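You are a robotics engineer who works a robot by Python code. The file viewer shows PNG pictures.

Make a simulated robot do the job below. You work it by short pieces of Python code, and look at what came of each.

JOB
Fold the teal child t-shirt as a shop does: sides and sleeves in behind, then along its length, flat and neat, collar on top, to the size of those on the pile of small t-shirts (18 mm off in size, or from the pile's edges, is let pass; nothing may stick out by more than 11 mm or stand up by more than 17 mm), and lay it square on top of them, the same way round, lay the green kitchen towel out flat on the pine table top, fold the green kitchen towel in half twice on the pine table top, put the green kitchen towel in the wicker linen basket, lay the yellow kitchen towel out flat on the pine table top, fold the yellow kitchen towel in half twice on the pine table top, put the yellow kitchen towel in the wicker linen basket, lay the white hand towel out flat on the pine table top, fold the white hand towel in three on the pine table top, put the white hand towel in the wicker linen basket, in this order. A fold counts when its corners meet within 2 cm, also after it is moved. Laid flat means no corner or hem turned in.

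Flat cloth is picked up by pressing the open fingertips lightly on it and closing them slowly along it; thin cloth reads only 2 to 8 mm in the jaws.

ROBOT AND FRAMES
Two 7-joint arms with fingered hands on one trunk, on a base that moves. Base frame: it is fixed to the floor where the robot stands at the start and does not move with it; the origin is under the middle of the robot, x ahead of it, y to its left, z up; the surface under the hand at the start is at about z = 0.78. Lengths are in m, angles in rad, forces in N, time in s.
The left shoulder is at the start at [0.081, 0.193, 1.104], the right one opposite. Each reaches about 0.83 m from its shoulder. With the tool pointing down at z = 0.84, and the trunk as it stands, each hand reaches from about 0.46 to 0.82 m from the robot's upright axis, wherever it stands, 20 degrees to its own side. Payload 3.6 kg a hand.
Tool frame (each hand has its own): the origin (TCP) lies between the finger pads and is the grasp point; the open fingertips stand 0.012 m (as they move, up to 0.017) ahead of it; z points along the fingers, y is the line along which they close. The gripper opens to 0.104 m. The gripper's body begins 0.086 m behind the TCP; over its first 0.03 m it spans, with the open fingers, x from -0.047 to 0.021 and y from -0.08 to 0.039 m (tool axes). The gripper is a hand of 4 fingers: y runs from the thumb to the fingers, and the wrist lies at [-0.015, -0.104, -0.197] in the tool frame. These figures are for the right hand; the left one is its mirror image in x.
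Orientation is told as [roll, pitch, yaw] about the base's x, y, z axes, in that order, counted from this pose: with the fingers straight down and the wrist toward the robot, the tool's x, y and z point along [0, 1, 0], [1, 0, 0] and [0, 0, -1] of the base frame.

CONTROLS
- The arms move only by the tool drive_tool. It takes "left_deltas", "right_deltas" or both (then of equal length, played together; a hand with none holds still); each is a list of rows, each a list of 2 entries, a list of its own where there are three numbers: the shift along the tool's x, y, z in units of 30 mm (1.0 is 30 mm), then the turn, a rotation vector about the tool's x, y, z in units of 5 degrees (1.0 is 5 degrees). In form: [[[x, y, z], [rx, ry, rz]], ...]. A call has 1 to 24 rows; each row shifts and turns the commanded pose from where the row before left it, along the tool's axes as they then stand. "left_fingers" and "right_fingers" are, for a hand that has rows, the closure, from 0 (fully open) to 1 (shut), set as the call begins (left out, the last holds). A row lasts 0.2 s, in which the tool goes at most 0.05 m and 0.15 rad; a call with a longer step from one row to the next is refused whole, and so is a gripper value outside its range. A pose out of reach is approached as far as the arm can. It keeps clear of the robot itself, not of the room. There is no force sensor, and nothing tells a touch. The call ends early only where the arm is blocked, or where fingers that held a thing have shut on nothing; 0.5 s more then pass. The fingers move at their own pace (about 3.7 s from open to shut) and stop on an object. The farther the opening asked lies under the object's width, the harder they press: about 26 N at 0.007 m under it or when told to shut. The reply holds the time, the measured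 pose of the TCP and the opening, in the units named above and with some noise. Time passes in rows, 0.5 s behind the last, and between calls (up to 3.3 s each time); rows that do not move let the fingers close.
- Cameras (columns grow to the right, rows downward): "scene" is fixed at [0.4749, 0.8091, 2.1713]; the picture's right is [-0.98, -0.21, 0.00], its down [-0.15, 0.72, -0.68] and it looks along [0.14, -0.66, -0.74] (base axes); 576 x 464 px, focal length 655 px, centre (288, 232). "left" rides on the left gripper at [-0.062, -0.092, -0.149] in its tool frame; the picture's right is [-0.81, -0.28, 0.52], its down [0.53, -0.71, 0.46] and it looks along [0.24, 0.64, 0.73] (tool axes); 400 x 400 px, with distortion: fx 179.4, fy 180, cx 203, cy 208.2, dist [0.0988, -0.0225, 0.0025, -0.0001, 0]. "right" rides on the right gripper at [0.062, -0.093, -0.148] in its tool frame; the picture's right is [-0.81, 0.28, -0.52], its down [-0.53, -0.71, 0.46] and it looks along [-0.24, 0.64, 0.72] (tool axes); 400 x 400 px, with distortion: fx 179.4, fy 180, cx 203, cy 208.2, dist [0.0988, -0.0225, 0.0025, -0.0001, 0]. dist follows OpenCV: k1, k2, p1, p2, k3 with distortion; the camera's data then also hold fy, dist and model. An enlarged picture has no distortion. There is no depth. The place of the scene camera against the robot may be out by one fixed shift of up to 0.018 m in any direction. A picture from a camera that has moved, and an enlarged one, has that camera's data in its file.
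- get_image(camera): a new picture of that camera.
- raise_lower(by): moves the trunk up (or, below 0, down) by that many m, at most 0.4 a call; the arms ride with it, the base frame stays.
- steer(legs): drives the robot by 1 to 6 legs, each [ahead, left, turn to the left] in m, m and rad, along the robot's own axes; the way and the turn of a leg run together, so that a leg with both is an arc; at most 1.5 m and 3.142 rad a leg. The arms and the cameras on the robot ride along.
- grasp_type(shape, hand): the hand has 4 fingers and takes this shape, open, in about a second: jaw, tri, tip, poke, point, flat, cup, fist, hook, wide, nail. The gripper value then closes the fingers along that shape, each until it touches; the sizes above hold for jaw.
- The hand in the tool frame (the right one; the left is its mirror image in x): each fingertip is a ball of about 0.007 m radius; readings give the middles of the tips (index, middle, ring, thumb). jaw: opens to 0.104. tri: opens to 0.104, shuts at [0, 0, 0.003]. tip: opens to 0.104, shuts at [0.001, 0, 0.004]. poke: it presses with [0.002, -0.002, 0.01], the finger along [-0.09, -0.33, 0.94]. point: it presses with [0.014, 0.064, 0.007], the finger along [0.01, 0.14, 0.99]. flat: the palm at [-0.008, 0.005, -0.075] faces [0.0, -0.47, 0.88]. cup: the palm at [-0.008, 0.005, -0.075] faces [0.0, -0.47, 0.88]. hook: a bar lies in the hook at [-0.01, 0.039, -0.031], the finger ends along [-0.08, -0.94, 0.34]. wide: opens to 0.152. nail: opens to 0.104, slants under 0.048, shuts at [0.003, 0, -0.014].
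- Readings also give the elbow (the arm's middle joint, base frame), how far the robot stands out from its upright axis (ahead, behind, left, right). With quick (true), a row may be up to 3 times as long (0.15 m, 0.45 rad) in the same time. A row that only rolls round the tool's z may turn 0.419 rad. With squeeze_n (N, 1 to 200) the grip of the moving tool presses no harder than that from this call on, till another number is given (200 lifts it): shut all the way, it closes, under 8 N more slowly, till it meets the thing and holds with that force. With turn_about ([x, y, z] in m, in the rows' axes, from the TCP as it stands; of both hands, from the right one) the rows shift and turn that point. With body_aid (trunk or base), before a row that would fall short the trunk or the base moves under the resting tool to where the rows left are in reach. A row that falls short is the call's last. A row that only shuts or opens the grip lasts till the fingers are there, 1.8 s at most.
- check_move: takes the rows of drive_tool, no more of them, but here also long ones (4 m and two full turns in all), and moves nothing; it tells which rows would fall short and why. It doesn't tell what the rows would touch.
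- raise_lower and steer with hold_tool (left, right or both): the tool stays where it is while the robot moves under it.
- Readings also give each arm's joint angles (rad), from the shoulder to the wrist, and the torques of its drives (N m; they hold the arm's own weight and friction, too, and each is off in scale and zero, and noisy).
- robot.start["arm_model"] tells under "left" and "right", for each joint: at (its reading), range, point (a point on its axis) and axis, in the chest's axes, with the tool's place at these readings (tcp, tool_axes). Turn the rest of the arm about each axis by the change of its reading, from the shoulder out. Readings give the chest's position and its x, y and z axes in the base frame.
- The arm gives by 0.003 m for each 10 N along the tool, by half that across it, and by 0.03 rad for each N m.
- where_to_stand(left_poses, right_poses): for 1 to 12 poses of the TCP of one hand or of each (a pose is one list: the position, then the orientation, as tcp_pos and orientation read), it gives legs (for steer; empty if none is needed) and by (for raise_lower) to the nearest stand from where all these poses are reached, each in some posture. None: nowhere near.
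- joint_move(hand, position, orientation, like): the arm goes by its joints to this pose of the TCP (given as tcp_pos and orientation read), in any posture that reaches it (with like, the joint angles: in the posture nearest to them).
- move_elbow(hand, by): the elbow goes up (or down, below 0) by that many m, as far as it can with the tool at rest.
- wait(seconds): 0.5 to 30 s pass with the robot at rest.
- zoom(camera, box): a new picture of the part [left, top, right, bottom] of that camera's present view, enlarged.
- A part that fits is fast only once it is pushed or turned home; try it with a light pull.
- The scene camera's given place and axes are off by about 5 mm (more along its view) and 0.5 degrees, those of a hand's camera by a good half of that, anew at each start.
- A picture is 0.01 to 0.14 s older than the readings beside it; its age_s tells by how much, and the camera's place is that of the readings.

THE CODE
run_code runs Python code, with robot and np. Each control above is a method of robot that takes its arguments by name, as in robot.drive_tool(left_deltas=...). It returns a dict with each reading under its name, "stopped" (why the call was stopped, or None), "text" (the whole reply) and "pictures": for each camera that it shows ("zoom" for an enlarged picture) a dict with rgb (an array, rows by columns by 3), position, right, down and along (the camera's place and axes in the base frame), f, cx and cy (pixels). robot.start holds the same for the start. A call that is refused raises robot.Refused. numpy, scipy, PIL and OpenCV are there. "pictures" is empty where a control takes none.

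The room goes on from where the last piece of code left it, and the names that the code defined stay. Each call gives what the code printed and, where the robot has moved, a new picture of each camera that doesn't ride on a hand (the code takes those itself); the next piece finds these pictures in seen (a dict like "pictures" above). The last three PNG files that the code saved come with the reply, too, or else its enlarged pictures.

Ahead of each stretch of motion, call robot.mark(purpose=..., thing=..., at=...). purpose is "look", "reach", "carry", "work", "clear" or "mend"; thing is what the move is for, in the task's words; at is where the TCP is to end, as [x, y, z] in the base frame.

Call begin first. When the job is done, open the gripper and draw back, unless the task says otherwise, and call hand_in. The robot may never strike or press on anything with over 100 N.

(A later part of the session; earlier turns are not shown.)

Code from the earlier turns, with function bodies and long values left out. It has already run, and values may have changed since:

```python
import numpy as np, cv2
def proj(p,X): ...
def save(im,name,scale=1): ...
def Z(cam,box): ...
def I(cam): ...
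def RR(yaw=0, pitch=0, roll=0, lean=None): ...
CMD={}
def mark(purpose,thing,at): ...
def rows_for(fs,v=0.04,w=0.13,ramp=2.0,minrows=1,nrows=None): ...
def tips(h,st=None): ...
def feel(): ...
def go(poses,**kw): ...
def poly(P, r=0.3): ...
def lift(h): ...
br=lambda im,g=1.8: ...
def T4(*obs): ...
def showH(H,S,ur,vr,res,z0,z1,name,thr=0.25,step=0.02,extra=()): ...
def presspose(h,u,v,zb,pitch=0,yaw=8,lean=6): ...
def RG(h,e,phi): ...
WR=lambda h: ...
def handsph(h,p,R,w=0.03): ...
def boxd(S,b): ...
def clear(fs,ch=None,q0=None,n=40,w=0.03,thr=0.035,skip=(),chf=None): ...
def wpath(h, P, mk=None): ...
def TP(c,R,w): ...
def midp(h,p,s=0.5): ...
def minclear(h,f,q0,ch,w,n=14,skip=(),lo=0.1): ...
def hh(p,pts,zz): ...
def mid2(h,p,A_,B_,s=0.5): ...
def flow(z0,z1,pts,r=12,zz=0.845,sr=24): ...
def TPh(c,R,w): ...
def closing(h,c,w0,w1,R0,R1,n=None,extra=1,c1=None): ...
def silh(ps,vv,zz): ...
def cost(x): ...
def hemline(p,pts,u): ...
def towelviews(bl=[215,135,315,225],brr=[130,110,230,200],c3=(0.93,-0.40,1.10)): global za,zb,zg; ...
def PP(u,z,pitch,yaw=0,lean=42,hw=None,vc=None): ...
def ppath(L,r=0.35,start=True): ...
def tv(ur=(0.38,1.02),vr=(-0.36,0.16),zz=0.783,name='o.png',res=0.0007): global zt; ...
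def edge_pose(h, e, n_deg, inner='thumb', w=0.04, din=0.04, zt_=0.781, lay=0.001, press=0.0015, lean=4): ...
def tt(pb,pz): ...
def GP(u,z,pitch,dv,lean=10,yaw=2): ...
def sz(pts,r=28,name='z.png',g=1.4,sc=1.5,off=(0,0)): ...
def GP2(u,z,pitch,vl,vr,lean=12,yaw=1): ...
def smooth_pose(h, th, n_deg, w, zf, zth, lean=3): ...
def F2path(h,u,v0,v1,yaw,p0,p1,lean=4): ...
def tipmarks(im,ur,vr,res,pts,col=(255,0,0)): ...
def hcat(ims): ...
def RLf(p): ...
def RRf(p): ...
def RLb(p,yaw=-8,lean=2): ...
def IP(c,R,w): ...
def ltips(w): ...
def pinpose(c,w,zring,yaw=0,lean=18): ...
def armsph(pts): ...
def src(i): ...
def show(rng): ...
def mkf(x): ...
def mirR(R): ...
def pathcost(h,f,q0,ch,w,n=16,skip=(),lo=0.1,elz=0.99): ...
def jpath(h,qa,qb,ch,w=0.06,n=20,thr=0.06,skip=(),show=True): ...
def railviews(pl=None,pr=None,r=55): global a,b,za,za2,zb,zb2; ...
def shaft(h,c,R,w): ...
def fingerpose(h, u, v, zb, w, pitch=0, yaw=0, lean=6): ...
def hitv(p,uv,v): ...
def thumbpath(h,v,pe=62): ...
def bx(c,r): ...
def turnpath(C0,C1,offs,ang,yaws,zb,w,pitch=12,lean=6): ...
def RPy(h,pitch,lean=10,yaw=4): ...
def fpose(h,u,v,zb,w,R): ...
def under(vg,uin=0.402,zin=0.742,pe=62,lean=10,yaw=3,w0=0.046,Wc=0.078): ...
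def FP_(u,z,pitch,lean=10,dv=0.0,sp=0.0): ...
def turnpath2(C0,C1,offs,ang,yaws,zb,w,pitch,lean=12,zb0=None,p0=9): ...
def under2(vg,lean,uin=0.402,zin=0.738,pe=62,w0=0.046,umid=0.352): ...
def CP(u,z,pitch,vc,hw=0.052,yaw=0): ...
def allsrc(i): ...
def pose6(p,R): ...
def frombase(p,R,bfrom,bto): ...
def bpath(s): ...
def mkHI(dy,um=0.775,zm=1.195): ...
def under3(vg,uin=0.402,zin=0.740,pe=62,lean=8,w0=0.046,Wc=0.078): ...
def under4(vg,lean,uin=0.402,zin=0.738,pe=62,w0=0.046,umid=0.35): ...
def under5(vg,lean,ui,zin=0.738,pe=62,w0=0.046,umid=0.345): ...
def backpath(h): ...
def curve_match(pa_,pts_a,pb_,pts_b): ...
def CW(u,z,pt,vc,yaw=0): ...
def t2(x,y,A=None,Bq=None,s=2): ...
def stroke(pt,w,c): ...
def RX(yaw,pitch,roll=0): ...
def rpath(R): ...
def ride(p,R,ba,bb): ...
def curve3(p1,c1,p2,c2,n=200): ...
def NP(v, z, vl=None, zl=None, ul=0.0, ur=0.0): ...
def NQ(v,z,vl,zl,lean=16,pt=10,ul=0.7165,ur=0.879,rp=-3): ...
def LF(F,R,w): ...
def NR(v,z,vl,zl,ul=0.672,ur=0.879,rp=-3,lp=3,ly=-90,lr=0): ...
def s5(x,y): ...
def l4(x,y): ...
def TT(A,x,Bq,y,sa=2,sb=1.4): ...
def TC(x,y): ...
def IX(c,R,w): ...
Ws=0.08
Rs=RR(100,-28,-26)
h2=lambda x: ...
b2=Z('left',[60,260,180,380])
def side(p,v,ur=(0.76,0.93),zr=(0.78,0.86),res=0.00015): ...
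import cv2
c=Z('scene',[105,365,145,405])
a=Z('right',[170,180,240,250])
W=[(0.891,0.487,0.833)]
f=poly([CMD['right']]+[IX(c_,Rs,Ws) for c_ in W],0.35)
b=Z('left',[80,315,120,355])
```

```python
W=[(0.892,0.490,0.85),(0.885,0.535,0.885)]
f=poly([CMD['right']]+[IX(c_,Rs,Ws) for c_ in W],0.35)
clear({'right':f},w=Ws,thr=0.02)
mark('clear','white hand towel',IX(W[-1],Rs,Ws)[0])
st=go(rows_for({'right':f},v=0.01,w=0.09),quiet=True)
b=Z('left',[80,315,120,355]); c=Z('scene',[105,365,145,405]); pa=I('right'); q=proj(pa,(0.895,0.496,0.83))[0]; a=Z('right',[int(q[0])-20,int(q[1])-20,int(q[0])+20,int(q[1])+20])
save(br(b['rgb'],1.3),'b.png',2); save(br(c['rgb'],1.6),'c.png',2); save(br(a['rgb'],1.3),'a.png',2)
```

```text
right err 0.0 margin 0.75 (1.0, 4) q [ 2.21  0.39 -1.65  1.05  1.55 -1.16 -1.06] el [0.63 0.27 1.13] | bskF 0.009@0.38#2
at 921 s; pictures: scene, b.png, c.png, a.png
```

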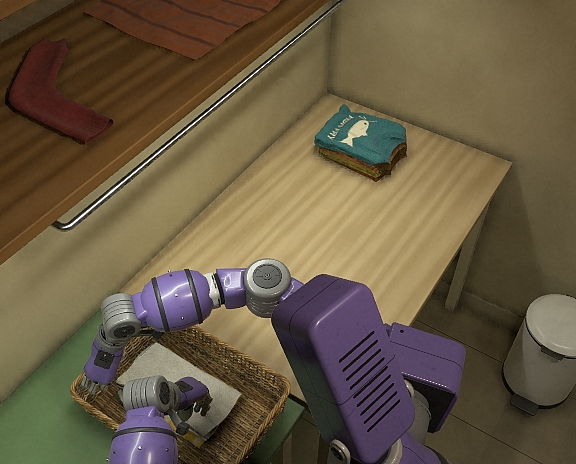

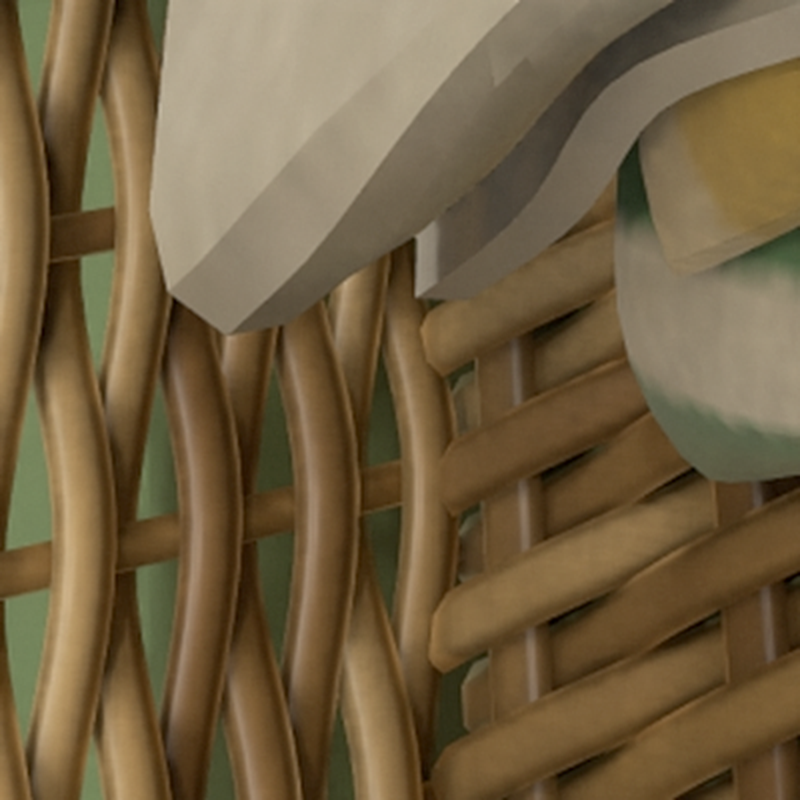

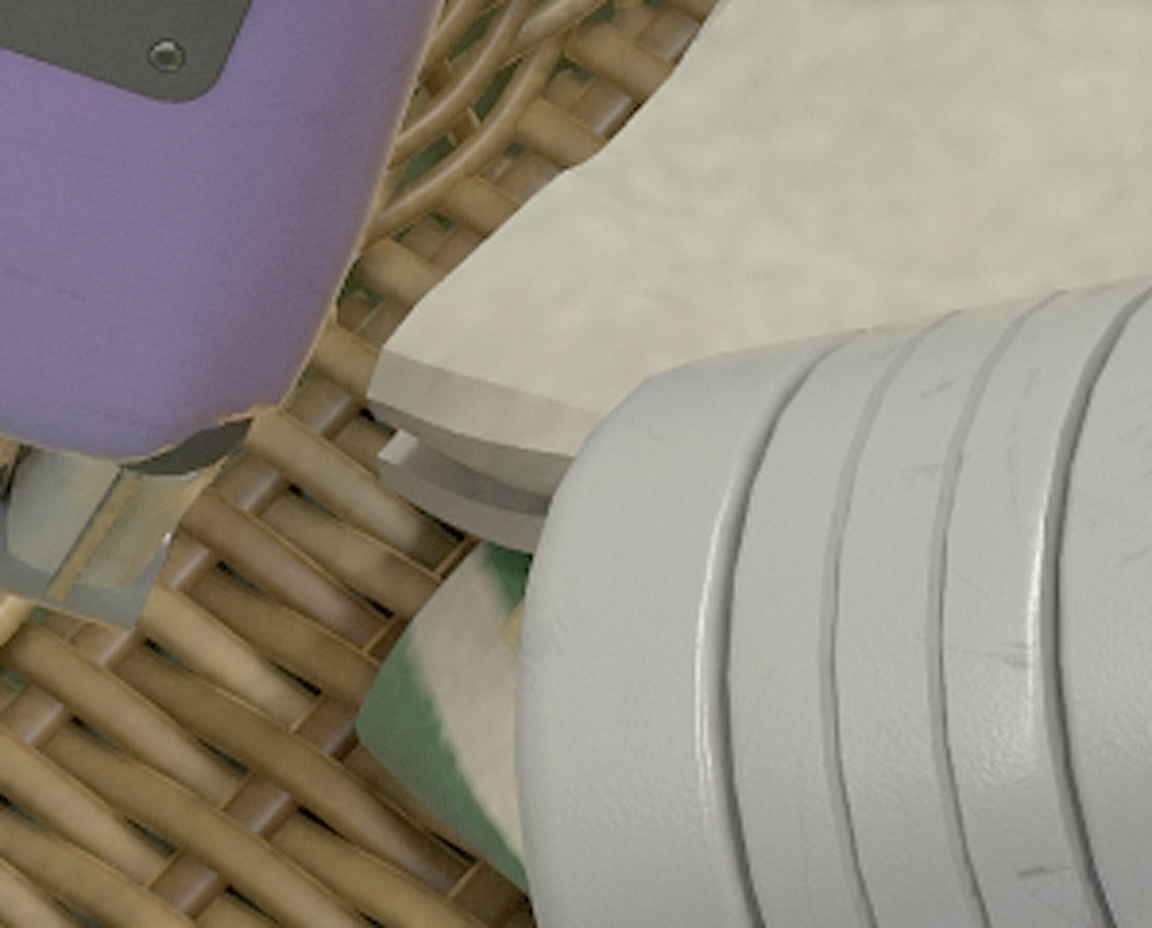

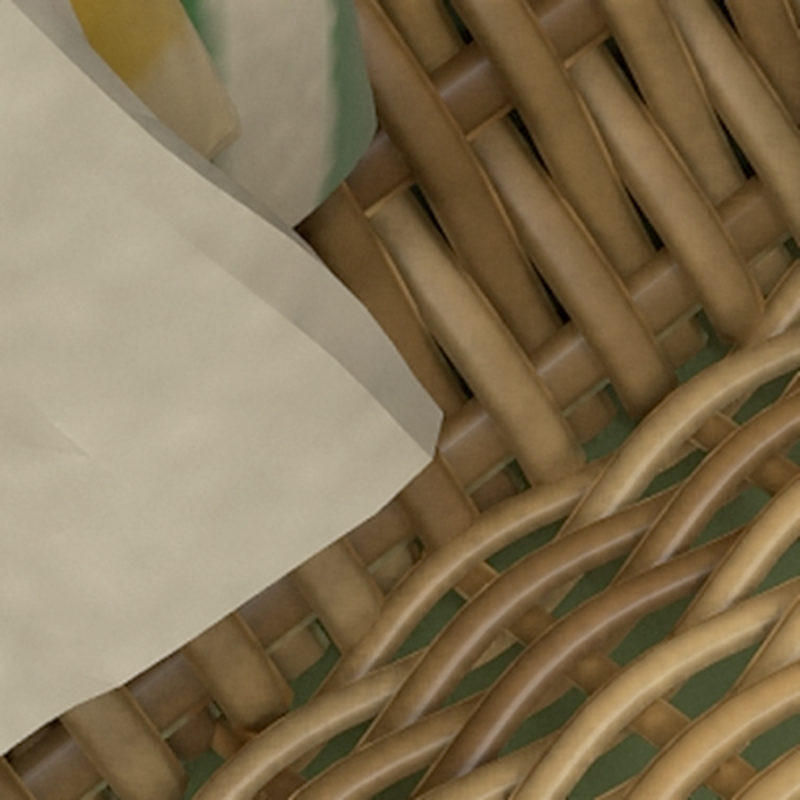

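```python
nose=T4((b,h2((230,335))),(a,h2((443,412)))); print('nose',nose)
o=(proj(c,nose[0])*2)[0]-np.array((368,400)); print(o)
bot=T4((b,h2((440,298))),(c,h2(np.array((380,468))+o))); d=nose[0]-bot[0]; print('bot',bot,d.round(4),np.linalg.norm(d).round(4))
l1=I('left'); l2=Z('left',[195,210,270,285]); s1=Z('scene',[170,385,250,455])
save(br(l1['rgb'],1.3),'a.png',2); save(br(l2['rgb'],1.3),'b.png',2); save(br(s1['rgb'],1.5),'c.png',2)
```

```text
nose (array([0.8957, 0.4973, 0.831 ]), [[-1.9, 2.8], [-2.8, -0.0]])
[49.877122    8.87181131]
bot (array([0.9011, 0.4955, 0.8099]), [[-0.0, -0.0], [-0.0, 0.0]]) [-0.0054  0.0018  0.0211] 0.0219
at 921 s; pictures: a.png, b.png, c.png
```

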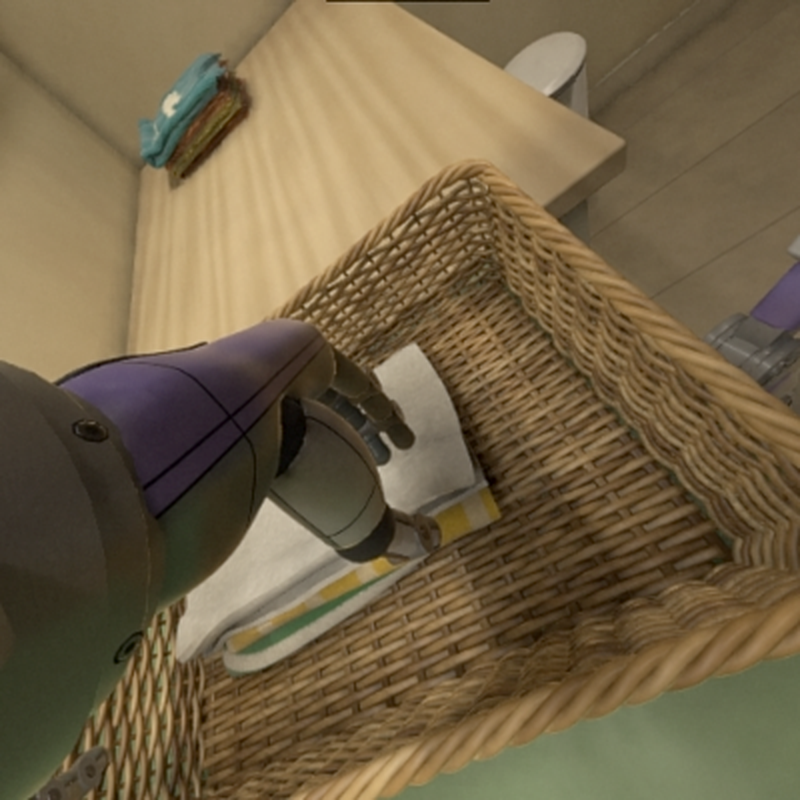

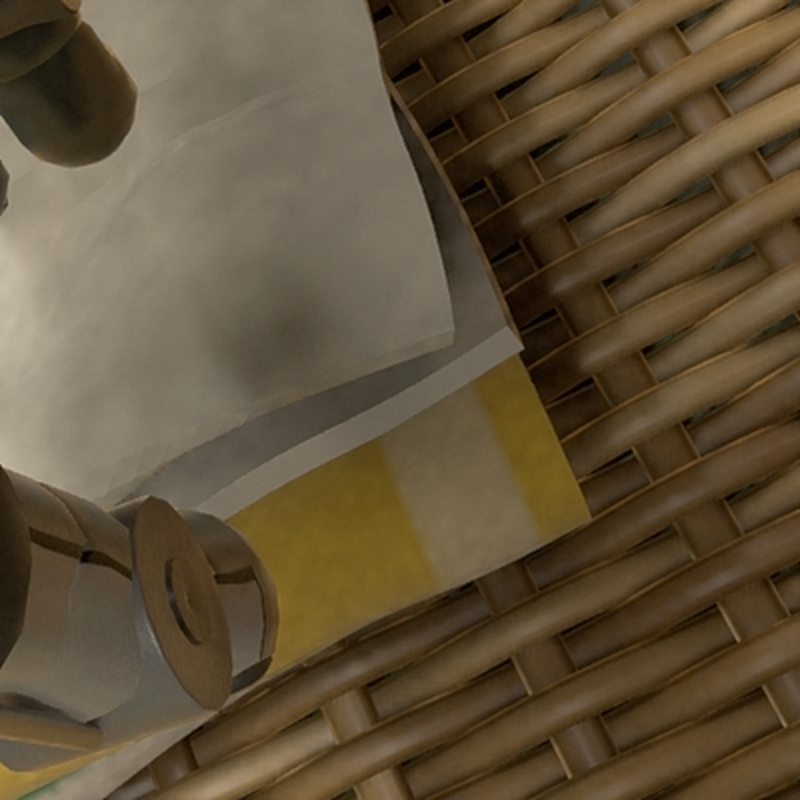

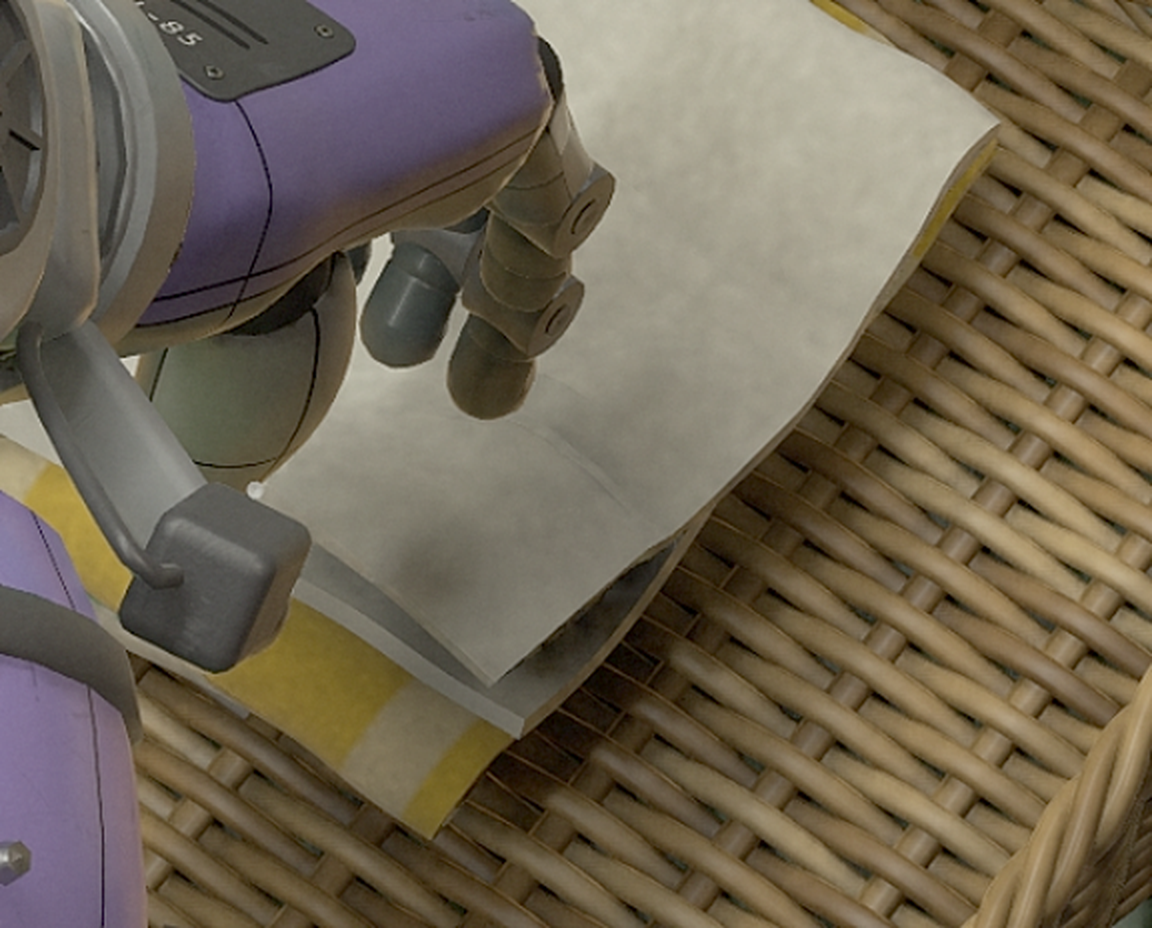

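```python
sc=s1['f']/c['f']; oo_=o*sc
for k in [0,1]:
    nn_=T4((l2,h2((453,343))),(s1,h2(np.array((490,685))+oo_*k))); bb_=T4((l2,h2((515,338))),(s1,h2(np.array((521,727))+oo_*k))); yy_=T4((l2,h2((590,520))),(s1,h2(np.array((432,838))+oo_*k)))
    d=nn_[0]-bb_[0]; print(nn_,bb_,yy_,d.round(4),np.linalg.norm(d).round(4))
r1=I('right'); r2=Z('right',[0,0,200,200]); r3=Z('right',[0,150,200,350])
save(br(r1['rgb'],1.3),'a.png',2); save(br(r2['rgb'],1.3),'b.png',2); 
l3=Z('left',[80,240,200,360]); save(br(l3['rgb'],1.3),'c.png',2)
```

```text
(array([0.6501, 0.4944, 0.8349]), [[1.6, 1.9], [0.7, -1.6]]) (array([0.6459, 0.4933, 0.8228]), [[1.8, 2.5], [1.0, -1.9]]) (array([0.6505, 0.5118, 0.8102]), [[1.1, 4.8], [2.6, -2.2]]) [0.0042 0.0011 0.0121] 0.0129
(array([0.6552, 0.4845, 0.8086]), [[0.1, 0.1], [0.0, -0.1]]) (array([0.6497, 0.4847, 0.7997]), [[-0.0, -0.1], [-0.0, 0.0]]) (array([0.6532, 0.5058, 0.7915]), [[-0.5, -2.1], [-1.3, 1.0]]) [ 0.0055 -0.0002  0.0089] 0.0105
at 921 s; pictures: a.png, b.png, c.png
```

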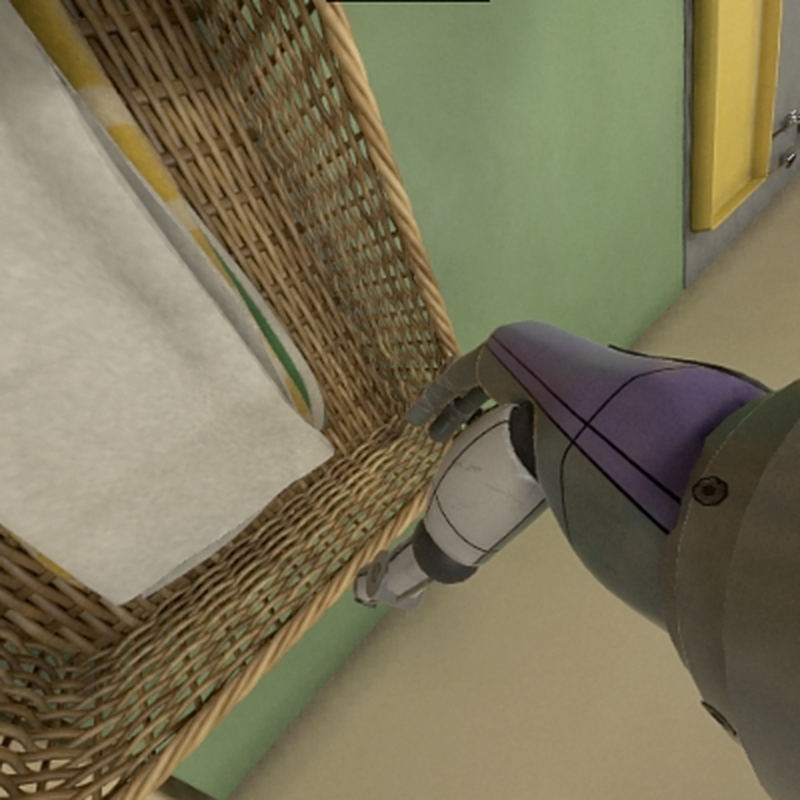

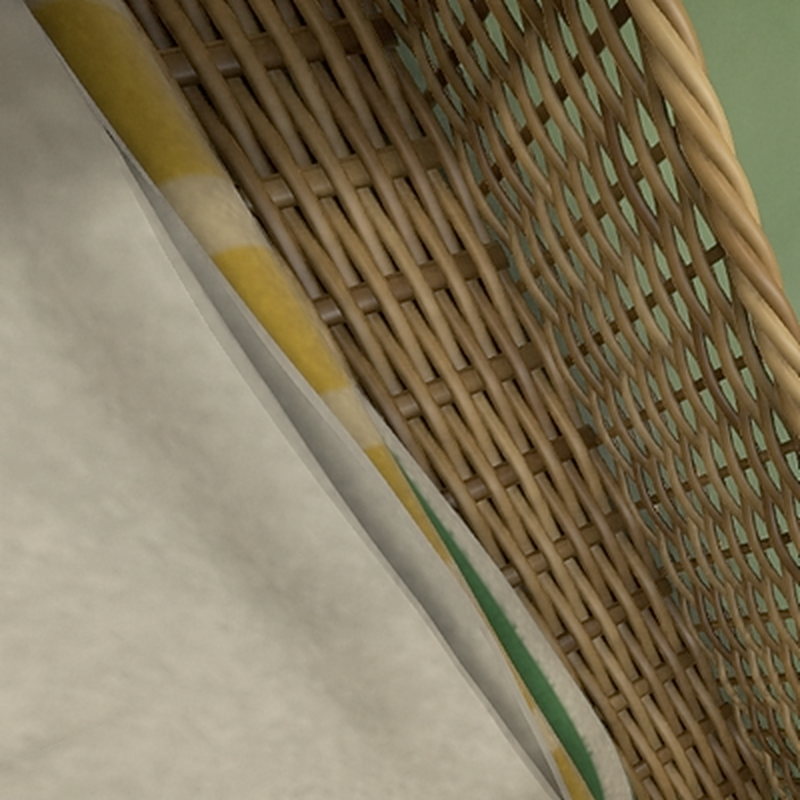

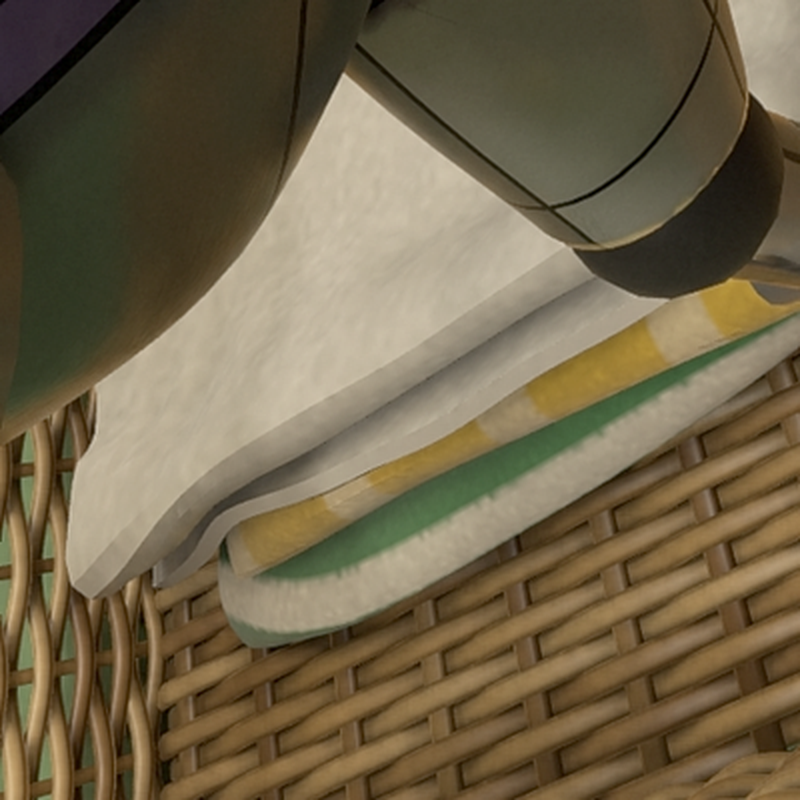

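```python
def match(p1,pts,p2,curve):
    cv=np.array(curve,float); t=np.linspace(0,len(cv)-1,200); D=np.stack([np.interp(t,np.arange(len(cv)),cv[:,k]) for k in (0,1)],1)
    for x in pts:
        best=min(((np.abs(np.array(T4((p1,h2(x)),(p2,h2(y)))[1])).sum(),tuple(y)) for y in D))
        print(x,T4((p1,h2(x)),(p2,h2(best[1]))),np.round(best[1]))
print('nose mid'); match(b,[(230,335),(330,250),(400,160),(470,75),(560,0)],a,[(443,412),(400,345),(350,285),(295,230),(215,168),(130,105),(40,20)])
print('nose top'); match(b,[(170,292),(280,175),(380,70),(450,0)],a,[(433,458),(330,355),(240,280),(140,200),(20,90)])
```

```text
nose mid
(230, 335) (array([0.894 , 0.4974, 0.8319]), [[-0.0, 0.1], [-0.1, -0.0]]) [433. 396.]
(330, 250) (array([0.8815, 0.4962, 0.8335]), [[-0.1, 0.1], [-0.1, -0.0]]) [336. 271.]
(400, 160) (array([0.8721, 0.4936, 0.835 ]), [[-0.0, 0.1], [-0.1, -0.0]]) [241. 188.]
(470, 75) (array([0.8642, 0.4909, 0.8355]), [[0.1, -0.2], [0.2, 0.0]]) [145. 116.]
(560, 0) (array([0.8561, 0.4892, 0.8347]), [[0.0, -0.1], [0.1, 0.0]]) [48. 28.]
nose top
(170, 292) (array([0.8945, 0.494 , 0.836 ]), [[-0.1, 0.1], [-0.1, -0.0]]) [423. 448.]
(280, 175) (array([0.881 , 0.4911, 0.8374]), [[-0.1, 0.1], [-0.2, -0.0]]) [295. 326.]
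(380, 70) (array([0.8703, 0.4882, 0.8376]), [[0.1, -0.2], [0.2, 0.0]]) [173. 226.]
(450, 0) (array([0.863 , 0.4864, 0.8377]), [[0.1, -0.1], [0.1, 0.0]]) [ 88. 152.]
at 921 s; pictures: none, as the robot has not moved
```

```python
Rs=RR(100,-32,-26)
W=[(0.899,0.527,0.835),(0.900,0.517,0.797),(0.9005,0.4935,0.7965),(0.902,0.493,0.813)]
f=poly([CMD['right']]+[IX(c_,Rs,Ws) for c_ in W],0.25)
clear({'right':f},w=Ws,thr=0.02)
mark('mend','white hand towel',IX(W[-1],Rs,Ws)[0])
st=go(rows_for({'right':f},v=0.008,w=0.09),quiet=True)
print(tips('right').round(4)); feel()
b1=b; b=Z('left',[80,315,120,355]); c=Z('scene',[105,365,145,405]); a=Z('right',[180,180,240,240])
save(br(b['rgb'],1.3),'b.png',2); save(br(c['rgb'],1.6),'c.png',1.4); save(br(a['rgb'],1.3),'a.png',2)
```

```text
right err 0.0 margin 0.63 (0.45, 4) q [ 2.11  0.42 -1.72  0.99  1.51 -1.06 -1.13] el [0.63 0.26 1.09] | bskL 0.014@0.15#5, bskF -0.001@1.00#2
[[0.9015 0.4942 0.8142]
 [0.9179 0.501  0.8209]
 [0.9281 0.5087 0.8299]
 [0.9214 0.4172 0.8671]]
l tips [[-5.9, 27.7, 4.1], [10.7, 27.4, 3.8], [27.7, 27.5, 0.4], [0.5, -28.1, 3.0]] tq [16.61, -1.01, 6.22, 1.68, 0.59, 0.42, 0.09] tipz [0.8603 0.8606 0.864  0.8681]
r tips [[6.6, 47.1, 4.0], [-12.4, 46.8, 4.5], [-27.3, 47.0, -0.2], [-0.2, -48.2, 3.5]] tq [15.92, 0.29, 4.32, 0.58, -0.08, 0.28, 0.12] tipz [0.8072 0.8139 0.8229 0.8601]
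at 925 s; pictures: scene, b.png, c.png, a.png
```

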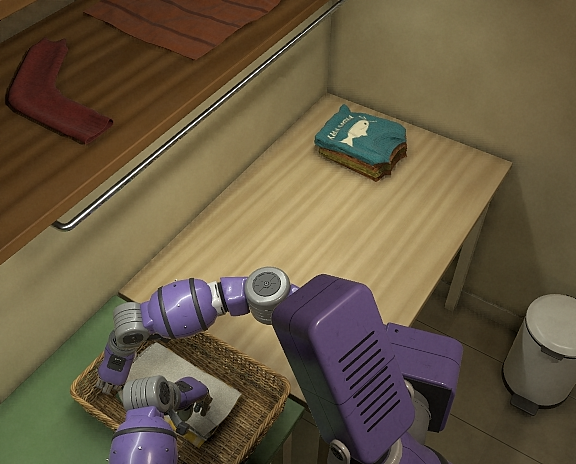

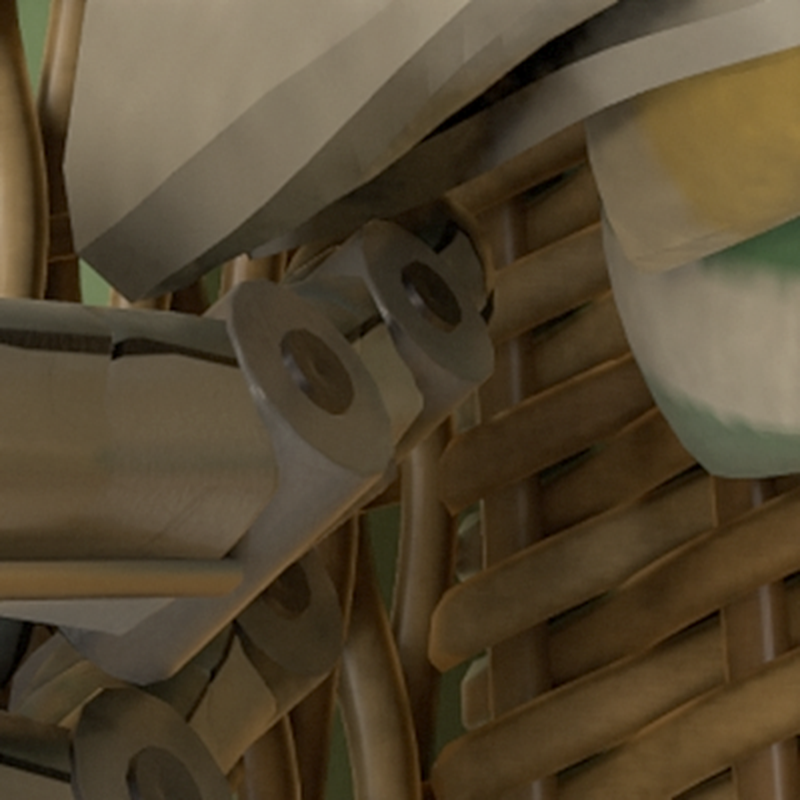

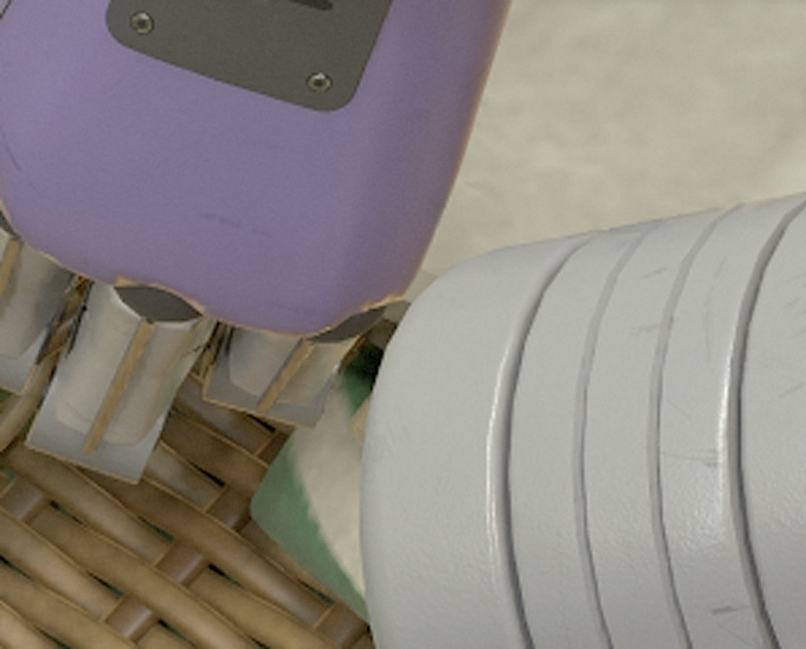

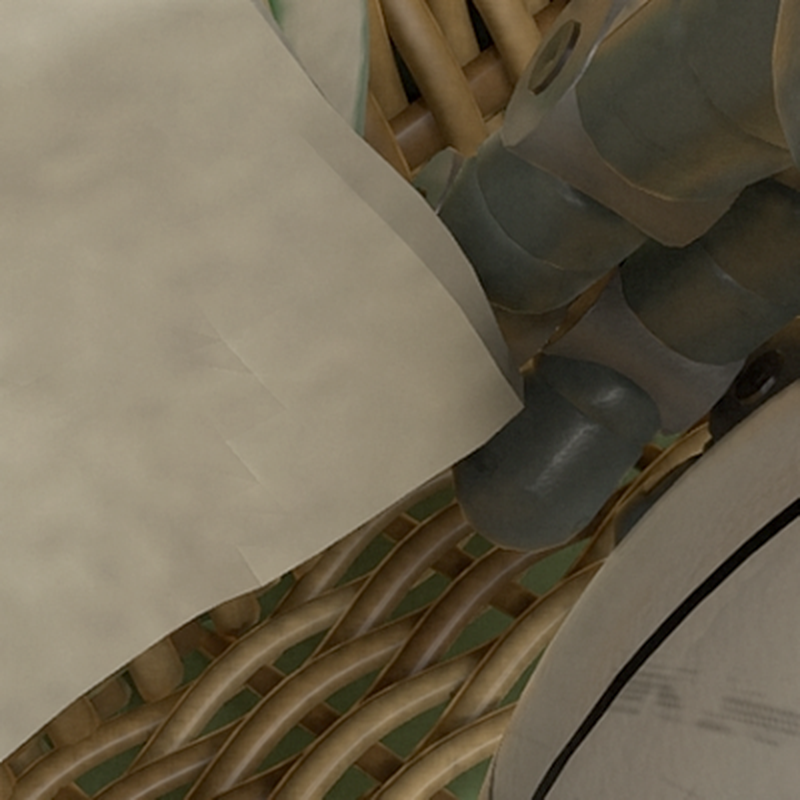

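```python
W=[(0.902,0.495,0.799),(0.901,0.522,0.80),(0.897,0.533,0.825)]
f=poly([CMD['right']]+[IX(c_,Rs,Ws) for c_ in W],0.3)
clear({'right':f},w=Ws,thr=0.02)
mark('clear','white hand towel',IX(W[-1],Rs,Ws)[0])
st=go(rows_for({'right':f},v=0.006,w=0.09),quiet=True)
print(tips('right').round(4))
b=Z('left',[80,315,120,355]); c=Z('scene',[105,365,145,405]); pa=I('right'); q=proj(pa,(0.895,0.496,0.83))[0]; a=Z('right',[int(q[0])-25,int(q[1])-25,int(q[0])+25,int(q[1])+25])
save(br(b['rgb'],1.3),'b.png',2); save(br(c['rgb'],1.6),'c.png',2); save(br(a['rgb'],1.3),'a.png',2)
```

```text
right err 0.0 margin 0.61 (0.75, 4) q [ 2.12  0.31 -1.71  0.92  1.51 -1.09 -1.1 ] el [0.63 0.29 1.1 ] | bskL 0.009@1.00#5, bskF -0.001@0.00#2
[[0.8971 0.5344 0.8262]
 [0.9135 0.5413 0.8329]
 [0.9237 0.549  0.8419]
 [0.917  0.4574 0.8791]]
at 928 s; pictures: scene, b.png, c.png, a.png
```

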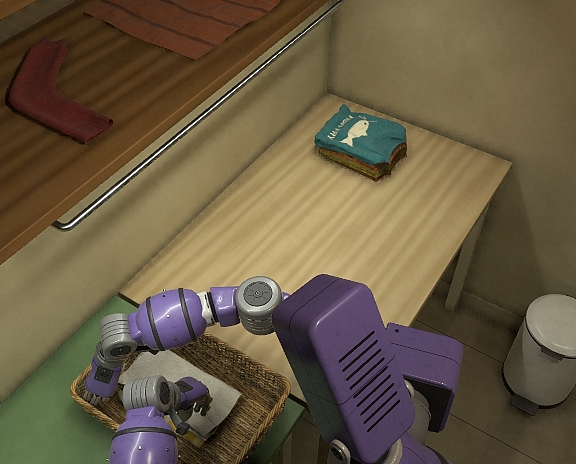

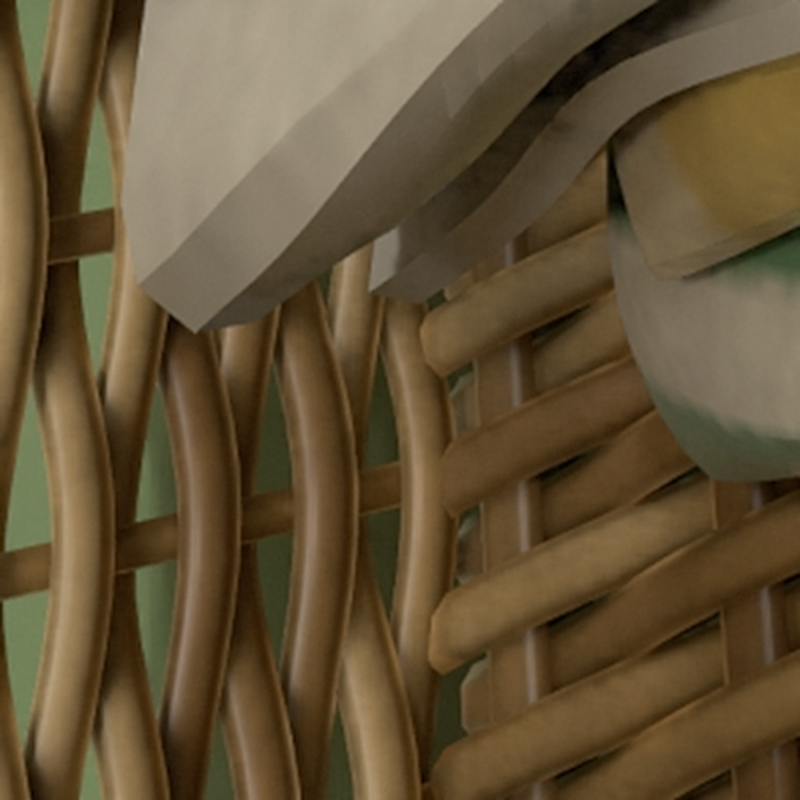

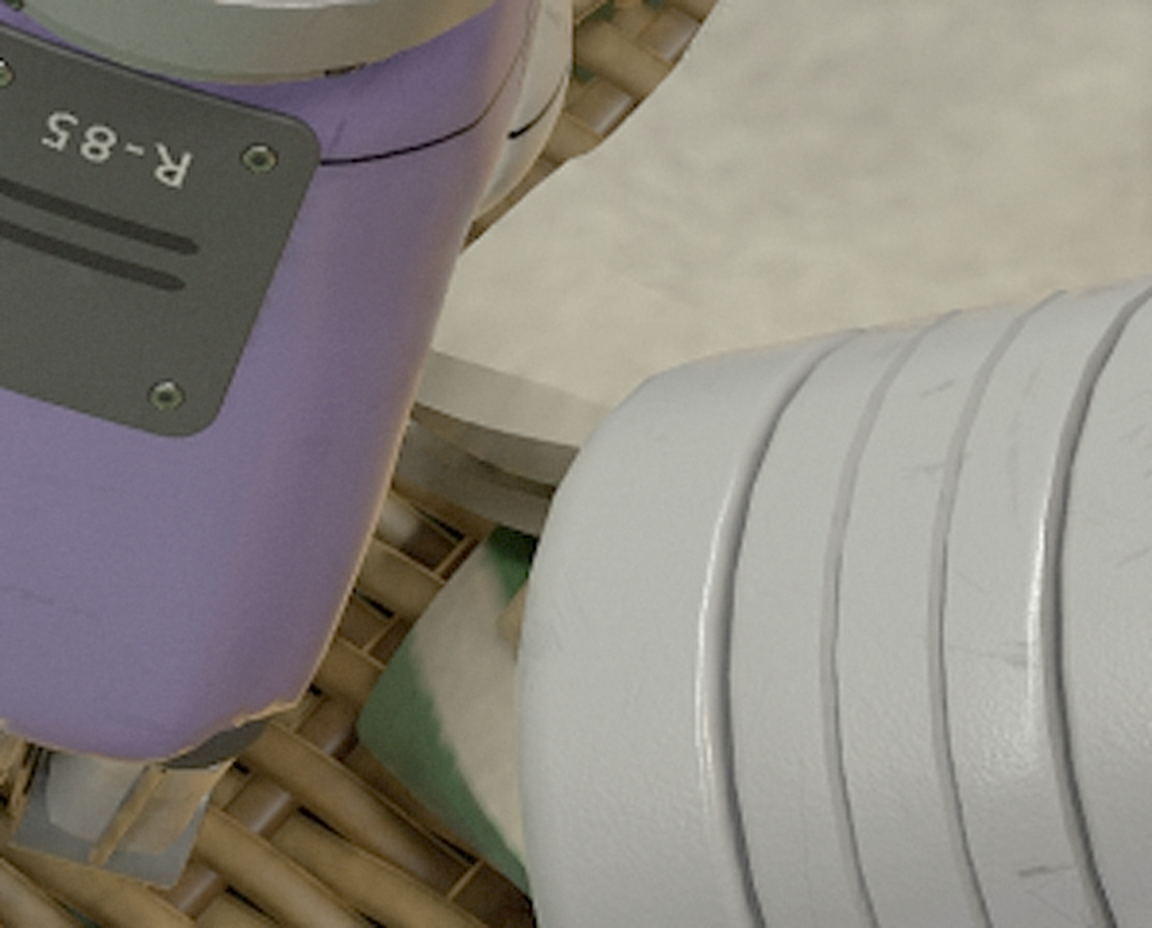

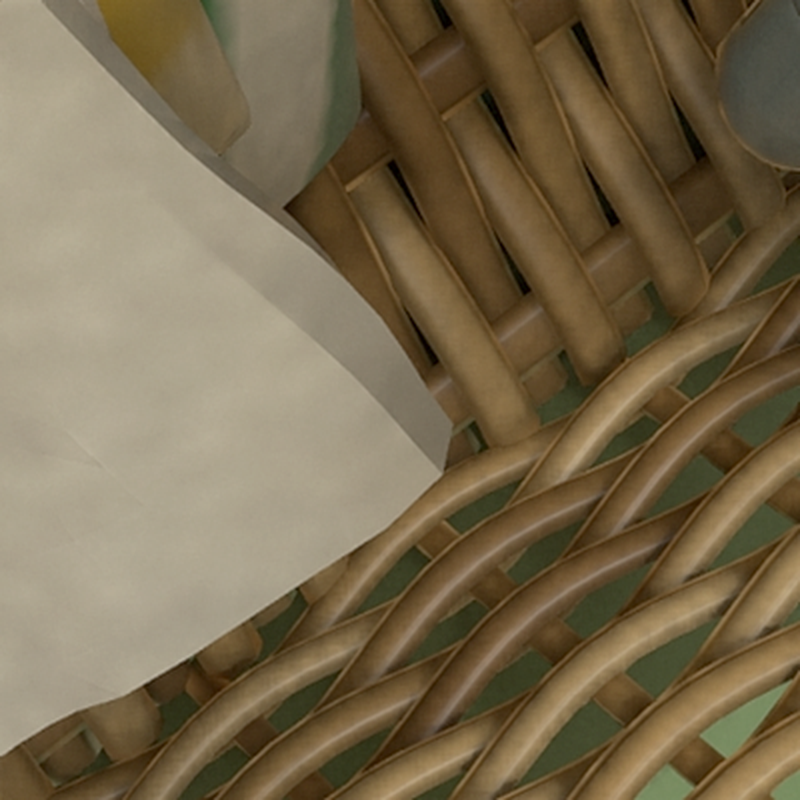

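```python
W=[(0.900,0.519,0.80),(0.9005,0.4935,0.798),(0.9015,0.492,0.815),(0.899,0.490,0.830)]
f=poly([CMD['right']]+[IX(c_,Rs,Ws) for c_ in W],0.25)
clear({'right':f},w=Ws,thr=0.02)
mark('mend','white hand towel',IX(W[-1],Rs,Ws)[0])
st=go(rows_for({'right':f},v=0.007,w=0.09),quiet=True)
print(tips('right').round(4)); feel()
b2_=Z('left',[60,300,120,360]); a=Z('right',[170,170,250,250])
save(br(b2_['rgb'],1.3),'b.png',2); save(br(a['rgb'],1.3),'a.png',2)
```

```text
right err 0.0 margin 0.62 (0.0, 4) q [ 2.13  0.44 -1.69  1.04  1.49 -1.1  -1.11] el [0.63 0.25 1.1 ] | bskL 0.009@0.00#5, bskF -0.000@0.75#2
[[0.8986 0.4911 0.8308]
 [0.915  0.498  0.8376]
 [0.9252 0.5057 0.8466]
 [0.9183 0.4142 0.8839]]
l tips [[-5.9, 27.7, 4.1], [10.7, 27.4, 3.8], [27.7, 27.5, 0.4], [0.5, -28.1, 3.0]] tq [16.66, -0.77, 6.23, 1.78, 0.6, 0.42, 0.07] tipz [0.8603 0.8606 0.864  0.8681]
r tips [[6.6, 47.1, 4.0], [-12.4, 46.8, 4.5], [-27.3, 47.0, -0.2], [-0.2, -48.2, 3.5]] tq [15.87, 0.16, 4.59, 0.43, -0.02, 0.27, 0.11] tipz [0.8238 0.8306 0.8396 0.8769]
at 931 s; pictures: scene, b.png, a.png
```

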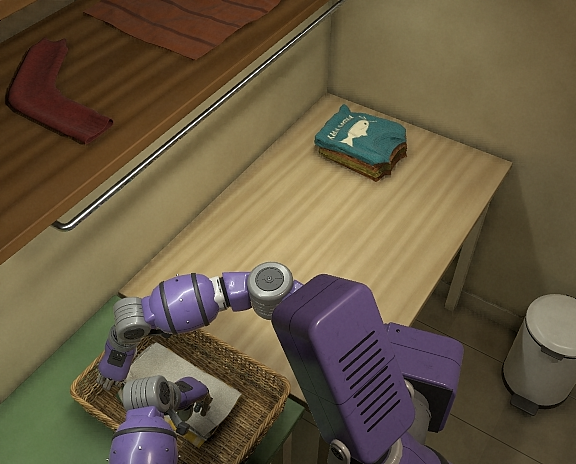

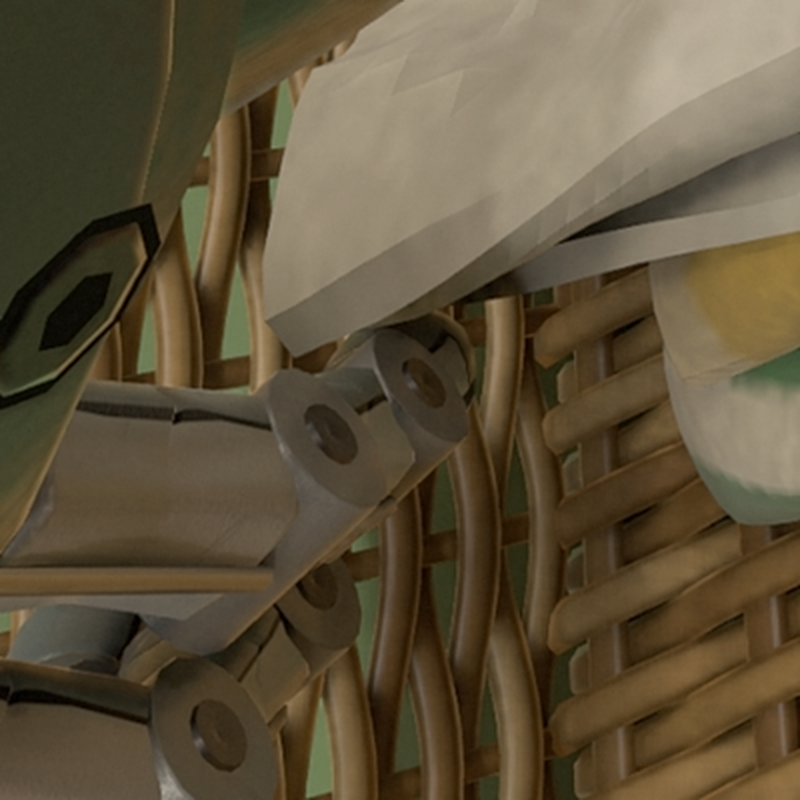

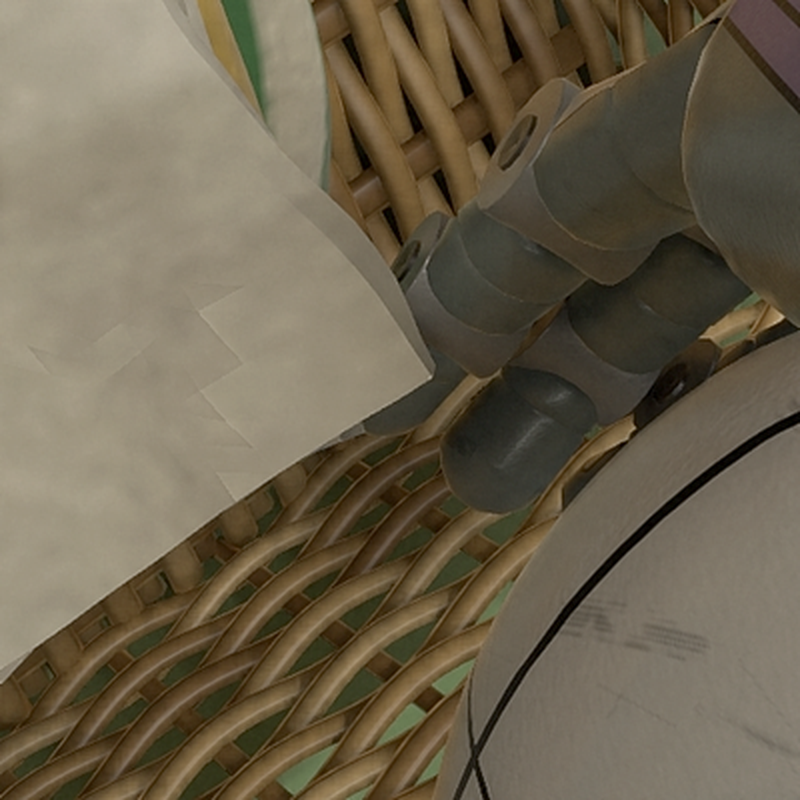

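```python
W=[(0.902,0.494,0.803),(0.900,0.527,0.806),(0.888,0.536,0.88)]
f=poly([CMD['right']]+[IX(c_,Rs,Ws) for c_ in W],0.3)
clear({'right':f},w=Ws,thr=0.02)
mark('clear','white hand towel',IX(W[-1],Rs,Ws)[0])
st=go(rows_for({'right':f},v=0.009,w=0.09),quiet=True)
print(tips('right').round(4))
b=Z('left',[74,315,114,355]); c=Z('scene',[105,365,145,405]); pa=I('right'); q=proj(pa,(0.895,0.496,0.835))[0]; a=Z('right',[int(q[0])-20,int(q[1])-20,int(q[0])+20,int(q[1])+20])
save(br(b['rgb'],1.3),'b.png',2); save(br(c['rgb'],1.6),'c.png',2); save(br(a['rgb'],1.3),'a.png',2)
```

```text
right err 0.0 margin 0.62 (0.68, 4) q [ 2.21  0.34 -1.68  1.    1.52 -1.19 -1.06] el [0.63 0.29 1.13] | bskL 0.010@0.88#5, bskF -0.001@0.33#2
[[0.8875 0.537  0.8809]
 [0.9039 0.5438 0.8876]
 [0.9141 0.5515 0.8966]
 [0.9072 0.46   0.9338]]
at 935 s; pictures: scene, b.png, c.png, a.png
```

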